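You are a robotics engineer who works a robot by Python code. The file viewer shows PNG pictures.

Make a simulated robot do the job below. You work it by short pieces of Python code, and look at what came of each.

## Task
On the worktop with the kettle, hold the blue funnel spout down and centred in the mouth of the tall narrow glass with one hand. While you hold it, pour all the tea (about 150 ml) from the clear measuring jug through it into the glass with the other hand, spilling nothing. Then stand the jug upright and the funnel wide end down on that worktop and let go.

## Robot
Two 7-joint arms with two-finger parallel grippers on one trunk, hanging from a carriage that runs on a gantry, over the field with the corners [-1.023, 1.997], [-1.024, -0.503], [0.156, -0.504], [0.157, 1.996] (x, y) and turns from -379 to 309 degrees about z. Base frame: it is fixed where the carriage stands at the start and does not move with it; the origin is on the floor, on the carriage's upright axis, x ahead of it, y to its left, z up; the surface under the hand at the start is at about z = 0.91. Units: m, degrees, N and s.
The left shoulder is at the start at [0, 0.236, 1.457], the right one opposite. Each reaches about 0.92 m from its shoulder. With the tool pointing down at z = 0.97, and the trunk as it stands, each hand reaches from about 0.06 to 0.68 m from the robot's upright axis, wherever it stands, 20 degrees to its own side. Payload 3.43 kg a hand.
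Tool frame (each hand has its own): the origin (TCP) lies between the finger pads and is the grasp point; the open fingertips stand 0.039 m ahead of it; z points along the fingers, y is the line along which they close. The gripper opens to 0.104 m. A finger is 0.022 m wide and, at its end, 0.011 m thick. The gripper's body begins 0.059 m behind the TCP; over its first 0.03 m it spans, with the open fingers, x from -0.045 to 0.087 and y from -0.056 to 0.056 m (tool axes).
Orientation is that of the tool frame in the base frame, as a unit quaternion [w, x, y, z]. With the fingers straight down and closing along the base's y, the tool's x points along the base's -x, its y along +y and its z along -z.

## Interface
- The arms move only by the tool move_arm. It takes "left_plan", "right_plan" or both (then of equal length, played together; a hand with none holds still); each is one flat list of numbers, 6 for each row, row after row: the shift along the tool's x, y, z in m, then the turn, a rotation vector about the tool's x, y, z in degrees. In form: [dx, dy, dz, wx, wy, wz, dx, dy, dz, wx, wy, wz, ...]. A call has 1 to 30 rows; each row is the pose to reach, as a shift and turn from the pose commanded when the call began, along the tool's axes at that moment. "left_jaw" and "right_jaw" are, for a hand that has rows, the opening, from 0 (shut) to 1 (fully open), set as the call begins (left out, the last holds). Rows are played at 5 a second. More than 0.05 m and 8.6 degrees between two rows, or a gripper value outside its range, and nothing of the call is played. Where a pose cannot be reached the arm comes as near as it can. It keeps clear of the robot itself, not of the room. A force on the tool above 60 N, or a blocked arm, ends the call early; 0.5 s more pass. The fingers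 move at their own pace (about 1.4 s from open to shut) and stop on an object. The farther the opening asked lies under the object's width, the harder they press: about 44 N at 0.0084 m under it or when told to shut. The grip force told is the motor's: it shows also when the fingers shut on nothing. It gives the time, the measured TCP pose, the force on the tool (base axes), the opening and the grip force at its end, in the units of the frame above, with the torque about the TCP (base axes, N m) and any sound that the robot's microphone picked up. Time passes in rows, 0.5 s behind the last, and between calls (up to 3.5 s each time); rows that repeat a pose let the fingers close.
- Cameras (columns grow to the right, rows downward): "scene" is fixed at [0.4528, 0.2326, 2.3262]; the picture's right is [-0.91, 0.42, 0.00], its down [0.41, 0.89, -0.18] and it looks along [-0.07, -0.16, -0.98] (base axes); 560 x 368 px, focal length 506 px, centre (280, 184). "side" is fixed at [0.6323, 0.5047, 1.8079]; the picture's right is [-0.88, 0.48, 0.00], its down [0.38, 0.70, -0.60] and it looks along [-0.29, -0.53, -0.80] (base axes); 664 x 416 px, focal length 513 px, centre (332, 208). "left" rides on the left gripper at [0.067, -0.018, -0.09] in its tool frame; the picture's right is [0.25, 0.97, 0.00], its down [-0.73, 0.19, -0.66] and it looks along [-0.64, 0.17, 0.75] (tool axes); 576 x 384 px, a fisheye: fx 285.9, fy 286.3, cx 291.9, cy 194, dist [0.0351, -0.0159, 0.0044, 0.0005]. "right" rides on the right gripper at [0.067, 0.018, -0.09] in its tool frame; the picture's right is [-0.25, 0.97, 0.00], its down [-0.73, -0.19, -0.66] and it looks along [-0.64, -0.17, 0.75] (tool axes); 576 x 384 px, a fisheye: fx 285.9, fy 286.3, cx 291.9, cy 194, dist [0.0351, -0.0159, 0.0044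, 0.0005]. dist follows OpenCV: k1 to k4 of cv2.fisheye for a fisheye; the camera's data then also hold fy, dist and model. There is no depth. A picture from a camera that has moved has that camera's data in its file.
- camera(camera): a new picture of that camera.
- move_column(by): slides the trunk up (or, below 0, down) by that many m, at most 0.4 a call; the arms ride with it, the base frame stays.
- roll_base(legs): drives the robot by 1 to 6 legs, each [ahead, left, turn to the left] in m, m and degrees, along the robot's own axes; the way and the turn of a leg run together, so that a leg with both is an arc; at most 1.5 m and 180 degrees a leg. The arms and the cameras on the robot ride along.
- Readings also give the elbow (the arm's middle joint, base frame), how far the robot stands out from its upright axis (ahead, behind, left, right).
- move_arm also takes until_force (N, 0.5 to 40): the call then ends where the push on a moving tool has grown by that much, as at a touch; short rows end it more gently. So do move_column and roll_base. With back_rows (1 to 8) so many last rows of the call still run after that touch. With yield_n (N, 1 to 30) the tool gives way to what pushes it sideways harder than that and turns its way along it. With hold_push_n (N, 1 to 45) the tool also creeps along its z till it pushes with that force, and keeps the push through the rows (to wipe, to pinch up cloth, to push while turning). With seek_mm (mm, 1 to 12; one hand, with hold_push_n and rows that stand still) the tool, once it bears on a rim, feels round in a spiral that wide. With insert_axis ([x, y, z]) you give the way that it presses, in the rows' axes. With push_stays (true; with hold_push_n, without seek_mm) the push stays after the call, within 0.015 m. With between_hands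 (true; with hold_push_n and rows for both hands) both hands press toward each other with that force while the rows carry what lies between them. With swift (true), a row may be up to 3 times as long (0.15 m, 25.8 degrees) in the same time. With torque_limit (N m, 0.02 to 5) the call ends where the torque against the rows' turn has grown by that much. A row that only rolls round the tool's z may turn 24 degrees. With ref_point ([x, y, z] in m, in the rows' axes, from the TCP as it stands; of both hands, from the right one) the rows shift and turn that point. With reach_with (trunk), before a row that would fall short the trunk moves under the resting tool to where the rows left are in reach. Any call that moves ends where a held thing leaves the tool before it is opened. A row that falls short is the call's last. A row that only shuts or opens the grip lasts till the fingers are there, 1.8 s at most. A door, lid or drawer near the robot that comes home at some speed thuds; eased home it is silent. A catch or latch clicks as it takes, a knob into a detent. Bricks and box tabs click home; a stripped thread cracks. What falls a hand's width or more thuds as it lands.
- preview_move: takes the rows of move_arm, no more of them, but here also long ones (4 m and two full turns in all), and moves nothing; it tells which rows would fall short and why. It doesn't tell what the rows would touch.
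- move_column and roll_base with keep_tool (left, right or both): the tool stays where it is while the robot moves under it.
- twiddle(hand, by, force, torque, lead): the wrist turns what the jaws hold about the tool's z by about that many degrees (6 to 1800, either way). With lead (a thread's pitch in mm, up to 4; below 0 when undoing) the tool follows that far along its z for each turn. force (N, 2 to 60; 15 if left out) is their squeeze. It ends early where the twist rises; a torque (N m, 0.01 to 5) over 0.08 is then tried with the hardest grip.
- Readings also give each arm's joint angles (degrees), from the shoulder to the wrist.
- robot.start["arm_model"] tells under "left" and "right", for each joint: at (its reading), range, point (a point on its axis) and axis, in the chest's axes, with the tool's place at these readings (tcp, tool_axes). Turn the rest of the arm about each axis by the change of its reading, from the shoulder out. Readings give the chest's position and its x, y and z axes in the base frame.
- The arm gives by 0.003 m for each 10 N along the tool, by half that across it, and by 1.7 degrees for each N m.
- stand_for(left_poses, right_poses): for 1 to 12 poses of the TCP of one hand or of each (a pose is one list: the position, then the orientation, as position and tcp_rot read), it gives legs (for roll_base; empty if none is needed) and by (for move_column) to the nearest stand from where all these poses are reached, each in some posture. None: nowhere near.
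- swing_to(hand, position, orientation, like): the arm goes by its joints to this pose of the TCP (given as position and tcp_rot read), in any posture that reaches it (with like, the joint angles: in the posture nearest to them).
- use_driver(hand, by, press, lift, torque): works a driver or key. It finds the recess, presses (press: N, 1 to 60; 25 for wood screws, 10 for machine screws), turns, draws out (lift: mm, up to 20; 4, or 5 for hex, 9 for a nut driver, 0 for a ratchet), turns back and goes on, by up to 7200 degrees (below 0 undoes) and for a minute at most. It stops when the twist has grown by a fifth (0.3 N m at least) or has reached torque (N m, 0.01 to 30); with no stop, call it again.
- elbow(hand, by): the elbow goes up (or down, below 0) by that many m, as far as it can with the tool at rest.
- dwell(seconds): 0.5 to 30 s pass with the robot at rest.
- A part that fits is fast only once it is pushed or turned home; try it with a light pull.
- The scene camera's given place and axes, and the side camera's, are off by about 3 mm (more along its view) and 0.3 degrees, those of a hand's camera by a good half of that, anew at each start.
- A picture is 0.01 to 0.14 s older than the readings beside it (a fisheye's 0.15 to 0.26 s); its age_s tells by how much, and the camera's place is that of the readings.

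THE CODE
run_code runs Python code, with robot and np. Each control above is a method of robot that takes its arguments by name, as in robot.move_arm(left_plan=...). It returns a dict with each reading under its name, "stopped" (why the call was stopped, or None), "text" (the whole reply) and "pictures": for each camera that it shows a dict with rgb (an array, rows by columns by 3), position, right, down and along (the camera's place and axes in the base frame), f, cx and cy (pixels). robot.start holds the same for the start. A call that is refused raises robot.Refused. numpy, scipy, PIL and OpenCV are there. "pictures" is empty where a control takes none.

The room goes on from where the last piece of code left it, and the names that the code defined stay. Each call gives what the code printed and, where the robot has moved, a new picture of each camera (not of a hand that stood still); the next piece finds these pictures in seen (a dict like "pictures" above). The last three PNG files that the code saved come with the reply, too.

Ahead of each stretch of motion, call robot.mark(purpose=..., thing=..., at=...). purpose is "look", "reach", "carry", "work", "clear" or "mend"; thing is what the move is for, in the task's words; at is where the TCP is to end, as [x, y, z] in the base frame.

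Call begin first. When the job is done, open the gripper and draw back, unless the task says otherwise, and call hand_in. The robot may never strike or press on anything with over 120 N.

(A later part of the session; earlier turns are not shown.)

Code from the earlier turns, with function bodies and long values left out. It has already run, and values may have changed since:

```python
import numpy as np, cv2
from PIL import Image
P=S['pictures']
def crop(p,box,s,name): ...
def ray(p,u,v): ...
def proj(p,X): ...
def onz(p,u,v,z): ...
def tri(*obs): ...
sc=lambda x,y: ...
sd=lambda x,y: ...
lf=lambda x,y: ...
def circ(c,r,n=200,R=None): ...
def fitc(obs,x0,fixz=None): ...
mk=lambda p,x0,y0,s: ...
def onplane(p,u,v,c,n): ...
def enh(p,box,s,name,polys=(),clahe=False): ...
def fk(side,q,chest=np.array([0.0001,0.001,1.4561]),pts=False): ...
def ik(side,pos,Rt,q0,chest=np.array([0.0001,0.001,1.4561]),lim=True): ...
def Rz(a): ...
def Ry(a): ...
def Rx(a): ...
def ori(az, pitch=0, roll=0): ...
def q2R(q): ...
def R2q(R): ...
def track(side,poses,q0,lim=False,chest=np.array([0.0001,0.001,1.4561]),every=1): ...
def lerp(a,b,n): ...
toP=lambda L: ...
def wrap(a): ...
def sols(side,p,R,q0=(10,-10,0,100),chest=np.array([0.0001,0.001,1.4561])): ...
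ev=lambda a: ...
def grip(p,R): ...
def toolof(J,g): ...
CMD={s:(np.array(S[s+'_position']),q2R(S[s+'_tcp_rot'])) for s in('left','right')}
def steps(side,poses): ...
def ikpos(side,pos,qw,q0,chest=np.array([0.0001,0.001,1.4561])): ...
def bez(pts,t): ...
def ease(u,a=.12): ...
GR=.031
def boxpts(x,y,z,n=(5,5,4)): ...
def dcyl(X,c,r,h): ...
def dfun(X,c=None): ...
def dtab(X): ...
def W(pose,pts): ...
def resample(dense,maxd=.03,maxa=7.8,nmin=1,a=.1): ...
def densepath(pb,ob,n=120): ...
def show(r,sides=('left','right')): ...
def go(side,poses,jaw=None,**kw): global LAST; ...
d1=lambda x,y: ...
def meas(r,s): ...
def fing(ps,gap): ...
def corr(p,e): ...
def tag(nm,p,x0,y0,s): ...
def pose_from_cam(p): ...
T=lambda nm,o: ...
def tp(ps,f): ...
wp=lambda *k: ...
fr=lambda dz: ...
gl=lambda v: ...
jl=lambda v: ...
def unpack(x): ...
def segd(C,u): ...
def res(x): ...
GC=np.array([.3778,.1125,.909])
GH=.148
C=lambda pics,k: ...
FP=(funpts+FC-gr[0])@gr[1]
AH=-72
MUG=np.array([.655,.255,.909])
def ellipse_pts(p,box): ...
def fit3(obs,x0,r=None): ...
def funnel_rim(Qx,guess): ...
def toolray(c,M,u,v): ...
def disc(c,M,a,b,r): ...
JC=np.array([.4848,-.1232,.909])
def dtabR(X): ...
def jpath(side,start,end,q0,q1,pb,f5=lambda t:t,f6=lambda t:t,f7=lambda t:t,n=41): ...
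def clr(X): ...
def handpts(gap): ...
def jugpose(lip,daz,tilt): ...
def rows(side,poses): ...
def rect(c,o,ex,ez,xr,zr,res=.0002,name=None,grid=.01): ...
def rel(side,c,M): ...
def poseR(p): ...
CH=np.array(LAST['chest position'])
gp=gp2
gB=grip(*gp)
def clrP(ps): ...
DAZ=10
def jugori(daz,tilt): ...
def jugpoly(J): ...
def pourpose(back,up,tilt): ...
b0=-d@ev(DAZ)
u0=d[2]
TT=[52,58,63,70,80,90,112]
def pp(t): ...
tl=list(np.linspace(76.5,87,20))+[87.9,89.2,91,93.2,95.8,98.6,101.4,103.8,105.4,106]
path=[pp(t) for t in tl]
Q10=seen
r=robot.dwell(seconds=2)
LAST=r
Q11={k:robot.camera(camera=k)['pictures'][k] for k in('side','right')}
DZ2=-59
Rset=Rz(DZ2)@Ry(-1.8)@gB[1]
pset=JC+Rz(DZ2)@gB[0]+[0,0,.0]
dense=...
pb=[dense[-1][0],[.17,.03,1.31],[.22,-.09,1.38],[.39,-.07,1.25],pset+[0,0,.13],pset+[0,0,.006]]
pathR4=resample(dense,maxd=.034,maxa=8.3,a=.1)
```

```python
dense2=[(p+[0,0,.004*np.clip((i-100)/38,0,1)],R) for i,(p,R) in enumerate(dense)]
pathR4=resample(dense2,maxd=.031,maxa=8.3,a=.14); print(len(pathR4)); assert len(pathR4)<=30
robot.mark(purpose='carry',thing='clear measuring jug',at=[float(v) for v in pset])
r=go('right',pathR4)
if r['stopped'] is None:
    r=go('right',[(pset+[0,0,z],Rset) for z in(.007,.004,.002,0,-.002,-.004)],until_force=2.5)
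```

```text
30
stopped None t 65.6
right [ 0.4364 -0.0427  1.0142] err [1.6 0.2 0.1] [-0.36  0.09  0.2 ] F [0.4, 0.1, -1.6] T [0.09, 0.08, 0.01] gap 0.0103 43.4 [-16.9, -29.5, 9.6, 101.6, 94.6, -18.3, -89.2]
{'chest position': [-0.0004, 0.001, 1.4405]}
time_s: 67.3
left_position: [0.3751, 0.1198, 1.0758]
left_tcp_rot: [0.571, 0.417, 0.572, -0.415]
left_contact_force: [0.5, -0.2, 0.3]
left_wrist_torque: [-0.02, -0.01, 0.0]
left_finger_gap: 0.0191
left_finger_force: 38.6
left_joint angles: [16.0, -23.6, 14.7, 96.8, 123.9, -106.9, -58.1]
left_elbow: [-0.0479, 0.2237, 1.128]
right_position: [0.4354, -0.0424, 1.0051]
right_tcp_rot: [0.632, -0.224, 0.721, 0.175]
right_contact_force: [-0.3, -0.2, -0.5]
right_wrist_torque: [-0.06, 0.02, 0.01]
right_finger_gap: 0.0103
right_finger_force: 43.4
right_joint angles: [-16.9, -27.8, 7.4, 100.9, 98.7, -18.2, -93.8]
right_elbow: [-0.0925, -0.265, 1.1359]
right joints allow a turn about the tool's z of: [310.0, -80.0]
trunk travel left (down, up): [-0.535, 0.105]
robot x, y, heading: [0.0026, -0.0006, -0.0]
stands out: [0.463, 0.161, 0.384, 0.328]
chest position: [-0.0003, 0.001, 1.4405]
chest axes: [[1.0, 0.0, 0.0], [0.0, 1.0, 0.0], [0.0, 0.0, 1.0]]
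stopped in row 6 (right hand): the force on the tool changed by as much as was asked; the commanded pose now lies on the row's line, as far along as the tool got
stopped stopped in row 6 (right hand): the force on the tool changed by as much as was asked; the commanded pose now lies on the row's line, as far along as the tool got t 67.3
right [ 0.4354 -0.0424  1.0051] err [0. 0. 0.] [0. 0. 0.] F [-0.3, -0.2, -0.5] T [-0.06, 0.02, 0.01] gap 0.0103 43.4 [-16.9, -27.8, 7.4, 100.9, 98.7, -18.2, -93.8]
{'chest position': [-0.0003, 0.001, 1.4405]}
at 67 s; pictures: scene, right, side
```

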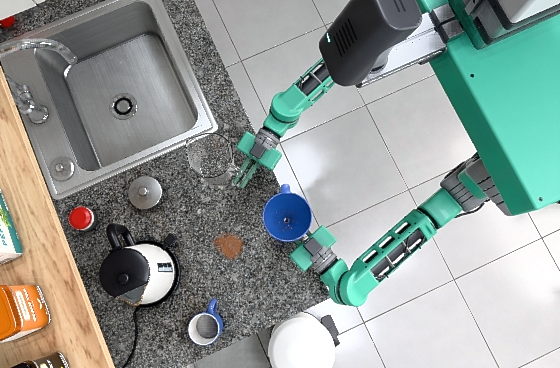

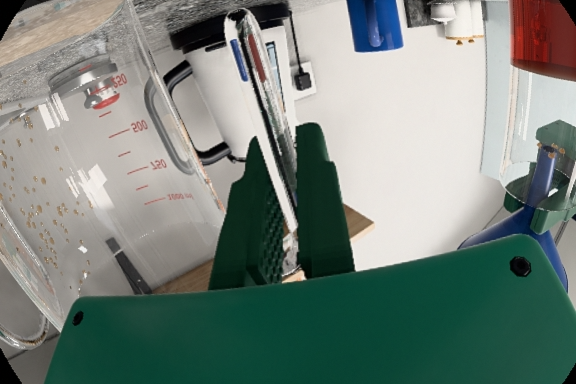

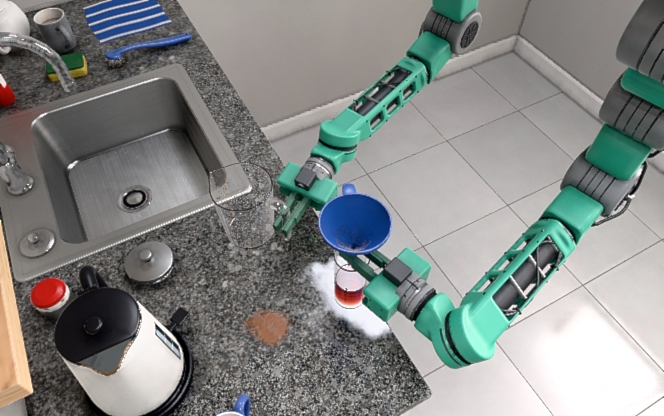

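```python
p0,R0=CMD['right']; outR=(p0-.135*R0[:,2],R0)
robot.mark(purpose='clear',thing='clear measuring jug',at=[float(v) for v in outR[0]])
r=go('right',[(p0,R0)],jaw=.25)
if r['right_finger_gap']>.022:
    path=resample([(p0,R0),outR],maxd=.022,a=.25)
    pv=robot.preview_move(right_plan=rows('right',path))['text']; print(len(path),pv)
    if pv.startswith('every'): r=go('right',path)
```

```text
stopped None t 68.3
right [ 0.4355 -0.0424  1.0052] err [0.1 0.  0.1] [-0.07  0.02 -0.08] F [0.7, -0.9, -0.5] T [0.02, 0.01, -0.01] gap 0.0256 0.1 [-16.9, -27.8, 7.4, 100.9, 98.7, -18.2, -93.8]
{'chest position': [-0.0003, 0.001, 1.4405]}
9 every row is in reach
stopped None t 70.4
right [ 0.3215 -0.1145  1.023 ] err [-1.5  0.2 -1. ] [-0.1   0.1  -0.06] F [-0.7, 0.2, 0.1] T [0.02, -0.01, 0.01] gap 0.0256 0.1 [-2.6, -47.9, 2.6, 119.3, 110.5, -35.4, -100.7]
{'chest position': [-0.0004, 0.001, 1.4405]}
at 70 s; pictures: scene, right, side
```

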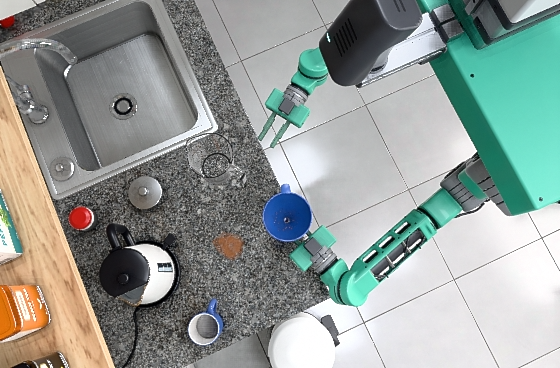

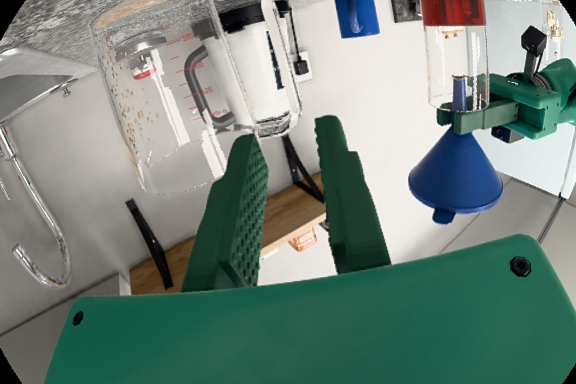

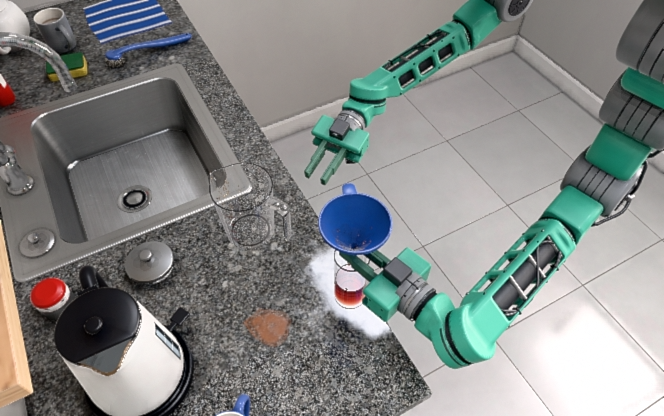

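```python
FD=np.array([.483,.228,.909]); AD=-38
print('mug handle',tri((C(P,'scene'),*sc(211,765)[1:]),(C(P,'side'),*sd(215,1030)[1:])))
dn=(np.array([*(FD-.008*ev(AD))[:2],.9945]),ori(AD,0,0))
h0=CMD['left'][0]
pb=[h0,h0+[0,0,.09],[.385,.13,1.18],[.46,.22,1.17],dn[0]+[0,0,.13],dn[0]+[0,0,.011]]
dense=[]
for t in np.linspace(0,1,100):
    u=ease(np.clip((t-.13)/.8,0,1),.15)
    dense.append((bez(pb,t),ori(AH+(AD-AH)*ease(np.clip((t-.1)/.9,0,1),.2),0,180*(1-u))))
pathL3=resample(dense,maxd=.021,maxa=8.4,a=.07); print(len(pathL3),steps('left',pathL3))
Rh=W(CMD['right'],handpts(.026))
from scipy.spatial import cKDTree
for i,ps in enumerate(pathL3):
    X=W(ps,np.vstack([handpts(.019),FP])); tipw=W(ps,np.array([[.042,0,.007]]))[0]
    if i<6 or i%2==0 or i==len(pathL3)-1: print(i,ps[0],'tip',tipw-GC-[0,0,GH],np.round([dcyl(X,GC,GR,GH),dtab(X),dcyl(X,MUG,.075,.11),cKDTree(Rh).query(X)[0].min()],3))
q=track('left',pathL3,LAST['left_joint angles'],lim=True,chest=CH,every=7)
print(robot.preview_move(left_plan=rows('left',pathL3[:30]))['text'])
```

```text
mug handle (array([0.6343, 0.2152, 0.9752]), [0.0009671742317384851, 0.0009671742317383322])
30 (array([0.005, 0.015, 0.02 , 0.02 , 0.011, 0.007, 0.006, 0.007, 0.007,
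       0.007, 0.007, 0.008, 0.008, 0.008, 0.008, 0.008, 0.009, 0.009,
       0.009, 0.009, 0.009, 0.01 , 0.01 , 0.011, 0.013, 0.019, 0.02 ,
       0.02 , 0.015, 0.005]), array([0. , 0. , 0. , 2.7, 8.1, 8.1, 8.1, 8.1, 8.1, 8.1, 8.1, 8.1, 8.1,
       8.1, 8.1, 8.1, 8.1, 8.1, 8.1, 8.1, 8.1, 8.1, 8.1, 8.1, 8.1, 7.1,
       2.6, 0.5, 0.1, 0. ]))
0 [0.3753 0.1206 1.0803] tip [-0.0003  0.0015 -0.0187] [-0.014  0.082  0.178  0.161]
1 [0.3756 0.1209 1.0948] tip [-0.      0.0017 -0.0042] [0.    0.097 0.181 0.166]
2 [0.3769 0.1223 1.115 ] tip [0.0013 0.0032 0.016 ] [0.021 0.117 0.185 0.175]
3 [0.3807 0.1266 1.1343] tip [0.0034 0.0068 0.0354] [0.04  0.135 0.19  0.189]
4 [0.3848 0.1311 1.1441] tip [0.0021 0.0094 0.0458] [0.049 0.14  0.192 0.199]
5 [0.388  0.1348 1.1491] tip [0.0003 0.0109 0.0523] [0.055 0.143 0.195 0.207]
6 [0.3915 0.1388 1.1529] tip [-0.001   0.0126  0.0584] [0.059 0.146 0.198 0.215]
8 [0.3996 0.148  1.158 ] tip [-0.0009  0.0169  0.0701] [0.062 0.156 0.19  0.228]
10 [0.4089 0.1587 1.1599] tip [0.0029 0.0229 0.0811] [0.069 0.171 0.161 0.239]
12 [0.419  0.1702 1.1587] tip [0.0102 0.0307 0.0907] [0.078 0.185 0.133 0.251]
14 [0.4295 0.1821 1.1546] tip [0.0209 0.0402 0.0981] [0.081 0.186 0.109 0.263]
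16 [0.4398 0.1937 1.1474] tip [0.0341 0.0514 0.1025] [0.083 0.158 0.093 0.273]
18 [0.4495 0.2045 1.1371] tip [0.0491 0.0639 0.1028] [0.085 0.133 0.08  0.282]
20 [0.4582 0.2139 1.1235] tip [0.0648 0.0774 0.098 ] [0.087 0.112 0.062 0.29 ]
22 [0.4654 0.2216 1.1063] tip [0.08   0.0914 0.0873] [0.086 0.095 0.04  0.297]
24 [0.4711 0.2275 1.0841] tip [0.094  0.1053 0.0685] [0.073 0.081 0.038 0.283]
26 [0.4757 0.232  1.0451] tip [0.1033 0.1151 0.0301] [0.066 0.051 0.042 0.281]
28 [0.4767 0.2329 1.0103] tip [ 0.1044  0.1161 -0.0047] [0.067 0.016 0.041 0.289]
29 [0.4767 0.2329 1.0055] tip [ 0.1044  0.1161 -0.0095] [0.067 0.011 0.041 0.291]
0 [0.375 0.121 1.08 ] [  16  -24   15   98  124 -107  -58] 0.0
7 [0.395 0.143 1.156] [  18  -28   23  105  121 -102  -15] 0.0
14 [0.429 0.182 1.155] [ 22 -29  27 100 116 -93  37] 0.0
21 [0.462 0.218 1.115] [ 23 -29  29  91 113 -82  83] 0.0
28 [0.477 0.233 1.01 ] [ 23 -24  24  77 117 -72  95] 0.0
29 [0.477 0.233 1.006] [ 23 -23  24  76 118 -72  95] 0.0
every row is in reach
at 70 s; pictures: scene, side
```

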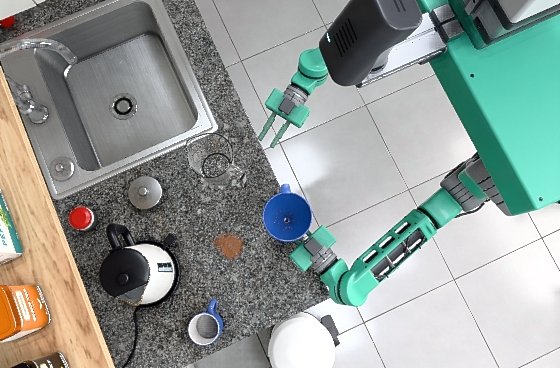

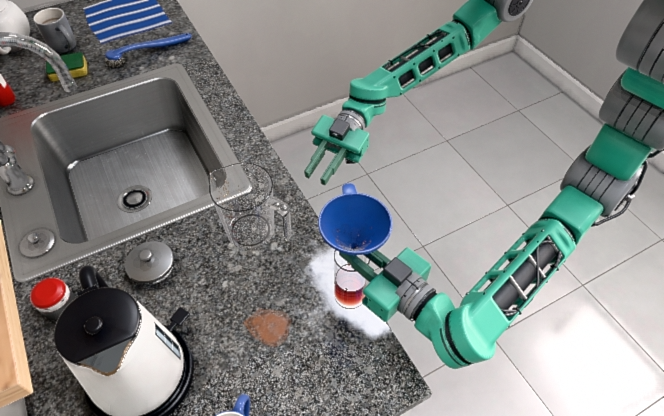

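```python
robot.mark(purpose='carry',thing='blue funnel',at=[float(v) for v in dn[0]])
r=go('left',pathL3)
if r['stopped'] is None:
    r=go('left',[(dn[0]+[0,0,z],dn[1]) for z in(.008,.005,.003,.001,-.001,-.003,-.005)],until_force=2.5)
```

```text
stopped None t 76.8
left [0.4782 0.2311 1.0061] err [ 1.5 -1.8  0.6] [0.05 0.05 0.36] F [-0.1, 0.5, -0.3] T [0.01, 0.01, -0.02] gap 0.0191 39.3 [22.6, -23.0, 24.0, 75.2, 117.7, -72.5, 94.2]
{'chest position': [-0.0003, 0.001, 1.4405]}
time_s: 78.8
left_position: [0.4781, 0.2331, 0.9939]
left_tcp_rot: [0.23, 0.668, -0.231, 0.669]
left_contact_force: [-0.5, -0.4, 0.4]
left_wrist_torque: [-0.02, 0.03, 0.0]
left_finger_gap: 0.0191
left_finger_force: 38.3
left_joint angles: [22.7, -21.4, 22.9, 73.0, 118.8, -72.9, 92.4]
left_elbow: [-0.0162, 0.2305, 1.1305]
right_position: [0.321, -0.1157, 1.0224]
right_tcp_rot: [0.632, -0.225, 0.721, 0.175]
right_contact_force: [0.5, -1.3, 0.3]
right_wrist_torque: [0.04, 0.01, 0.02]
right_finger_gap: 0.0256
right_finger_force: 0.0
right_joint angles: [-2.6, -47.9, 2.6, 119.2, 110.6, -35.4, -100.7]
right_elbow: [-0.2079, -0.2452, 1.1919]
left joints allow a turn about the tool's z of: [260.0, -80.0]
trunk travel left (down, up): [-0.535, 0.105]
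robot x, y, heading: [0.0026, -0.0006, -0.0]
stands out: [0.509, 0.273, 0.43, 0.31]
chest position: [-0.0002, 0.001, 1.4404]
chest axes: [[1.0, 0.0, 0.0001], [0.0, 1.0, 0.0], [-0.0001, 0.0, 1.0]]
stopped in row 7 (left hand): the force on the tool changed by as much as was asked; the commanded pose now lies on the row's line, as far along as the tool got
stopped stopped in row 7 (left hand): the force on the tool changed by as much as was asked; the commanded pose now lies on the row's line, as far along as the tool got t 78.8
left [0.4781 0.2331 0.9939] err [0. 0. 0.] [0. 0. 0.] F [-0.5, -0.4, 0.4] T [-0.02, 0.03, 0.0] gap 0.0191 38.3 [22.7, -21.4, 22.9, 73.0, 118.8, -72.9, 92.4]
{'chest position': [-0.0002, 0.001, 1.4404]}
at 79 s; pictures: scene, left, side
```

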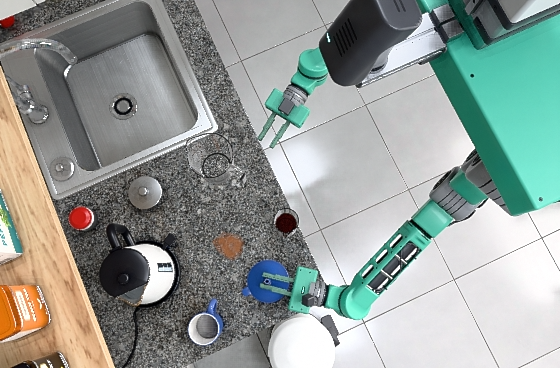

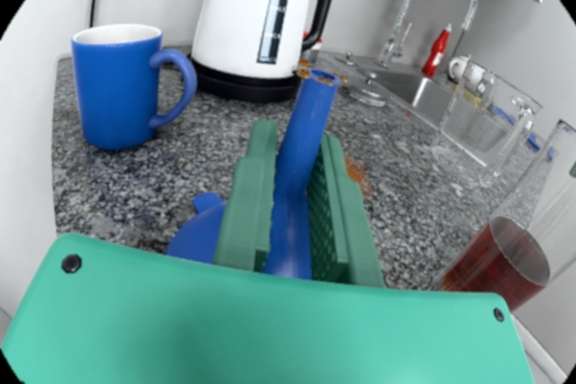

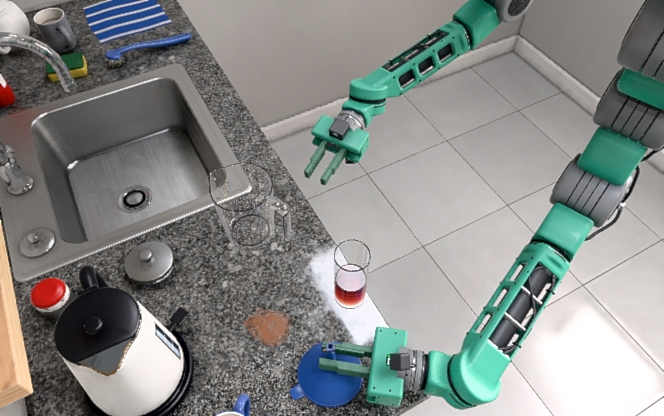

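```python
p0,R0=CMD['left']; outL=(p0-.14*R0[:,2]+[0,0,.04],R0)
robot.mark(purpose='clear',thing='blue funnel',at=[float(v) for v in outL[0]])
r=go('left',[(p0,R0)],jaw=.5)
if r['left_finger_gap']>.035:
    path=resample([(bez([p0,p0-.08*R0[:,2],outL[0]],t),R0) for t in np.linspace(0,1,20)],maxd=.024,a=.25)
    pv=robot.preview_move(left_plan=rows('left',path))['text']; print(len(path),pv)
    if pv.startswith('every'): r=go('left',path)
```

```text
stopped None t 80.0
left [0.4782 0.2337 0.993 ] err [ 0.1  0.6 -0.9] [-0.03  0.02  0.18] F [0.4, -0.4, 0.4] T [0.01, -0.02, -0.01] gap 0.052 0.0 [22.8, -21.5, 22.9, 73.1, 118.8, -73.0, 92.4]
{'chest position': [-0.0003, 0.001, 1.4405]}
9 every row is in reach
stopped None t 82.2
left [0.367  0.3202 1.0354] err [-0.9  0.8  1.6] [-0.   -0.05  0.15] F [0.0, 0.3, -0.1] T [-0.01, 0.01, -0.04] gap 0.0526 0.0 [47.4, -33.8, 27.5, 85.4, 123.2, -103.2, 111.0]
{'chest position': [-0.0003, 0.001, 1.4405]}
at 82 s; pictures: scene, left, side
```

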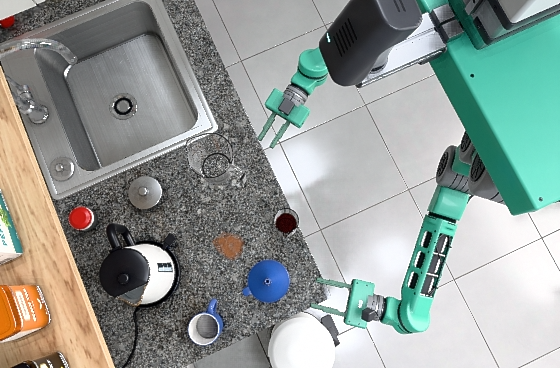

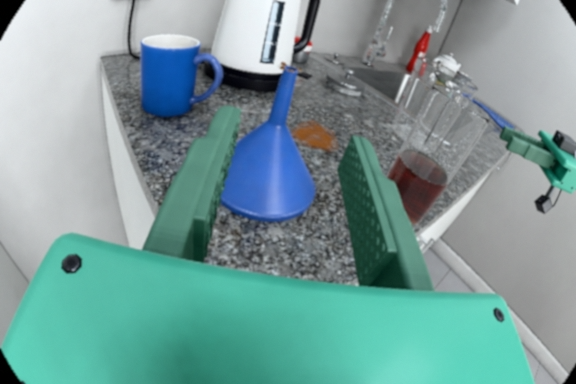

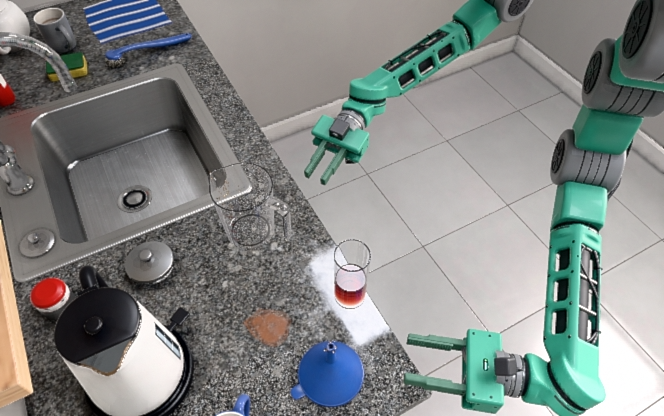

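```python
QF=seen
d=np.abs(QF['side']['rgb'].astype(int)-P['side']['rgb'].astype(int)).max(2)
Image.fromarray(cv2.resize(np.clip(d*3,0,255).astype(np.uint8),None,fx=1.5,fy=1.5)).save('a.png')
cl=C(QF,'left')
enh(cl,(365,70,510,250),6,'b.png',[(circ(GC+[0,0,z],r_),c) for z,r_,c in[(.148,.031,(0,255,0)),(.07,.0285,(255,255,0)),(.008,.026,(0,255,255))]])
enh(C(QF,'side'),(195,150,420,416),4,'c.png',[(circ(GC+[0,0,.07],.0285),(255,255,0))])
print('ml for 62 mm of tea',np.pi*.0273**2*.062*1e6)
```

```text
ml for 62 mm of tea 145.16665050522414
at 82 s; pictures: a.png, b.png, c.png
```

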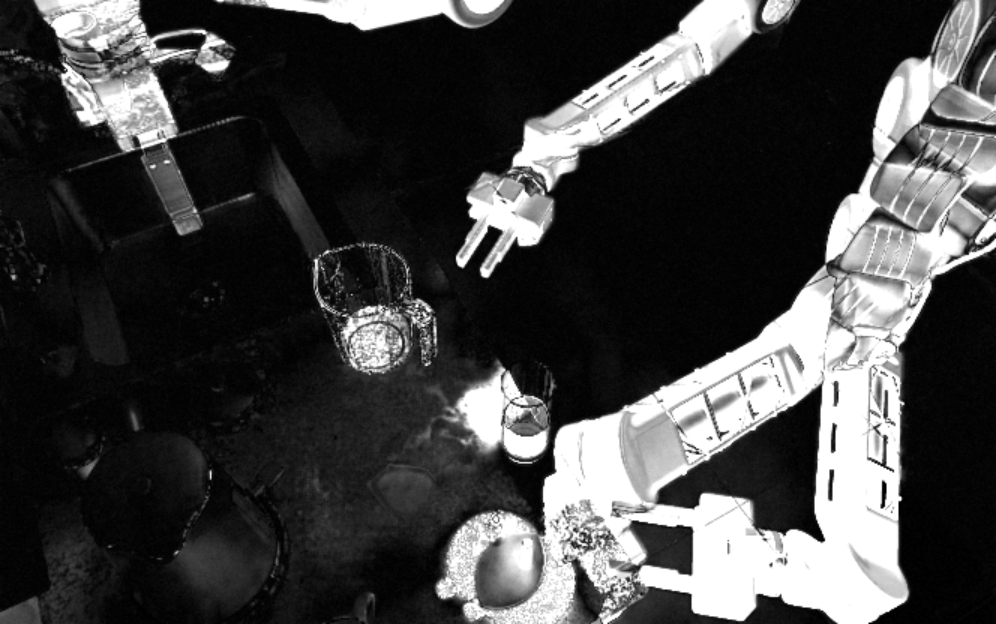

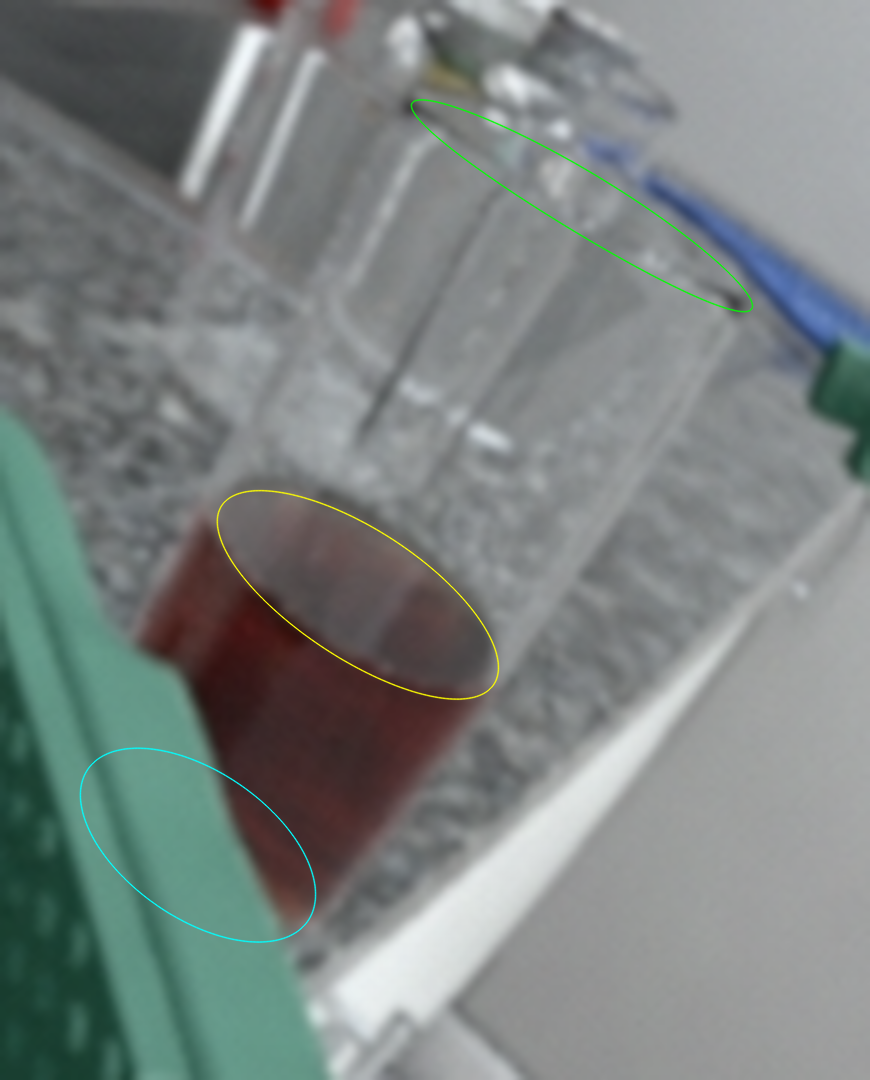

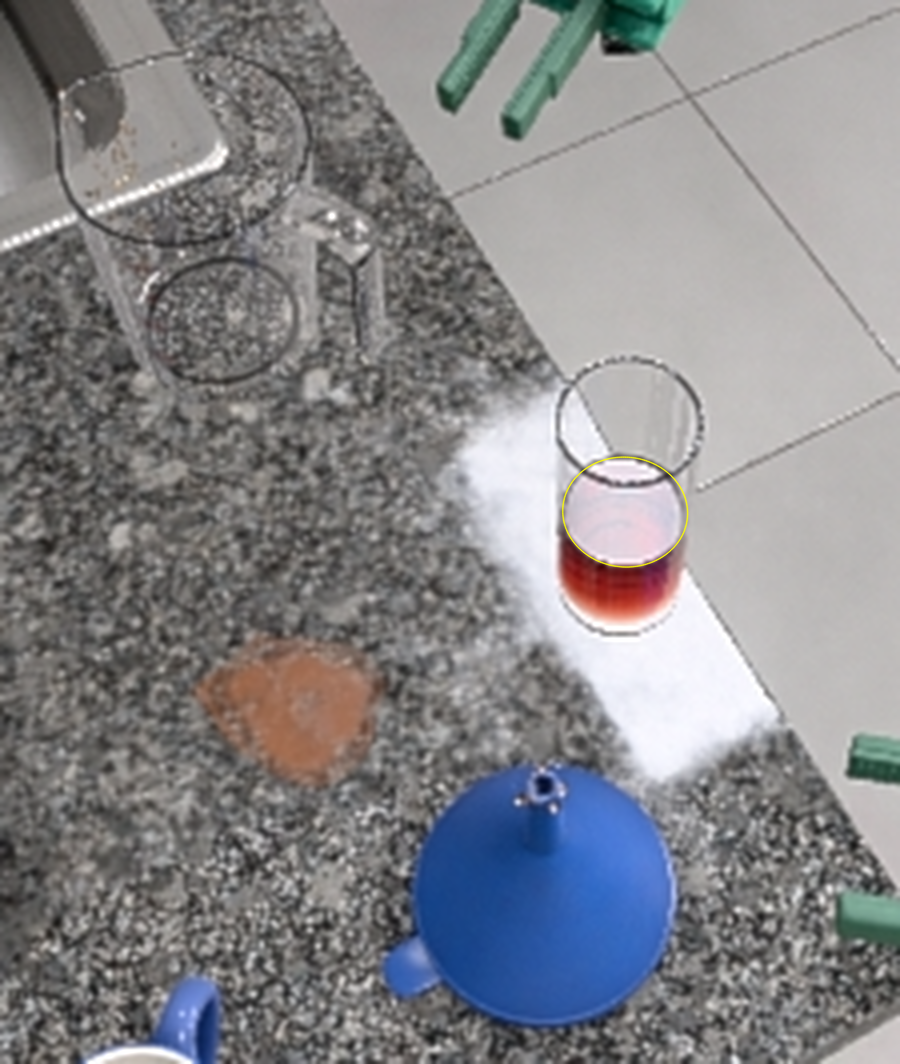

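Request:
hand_in()

```text
Handed in.
```

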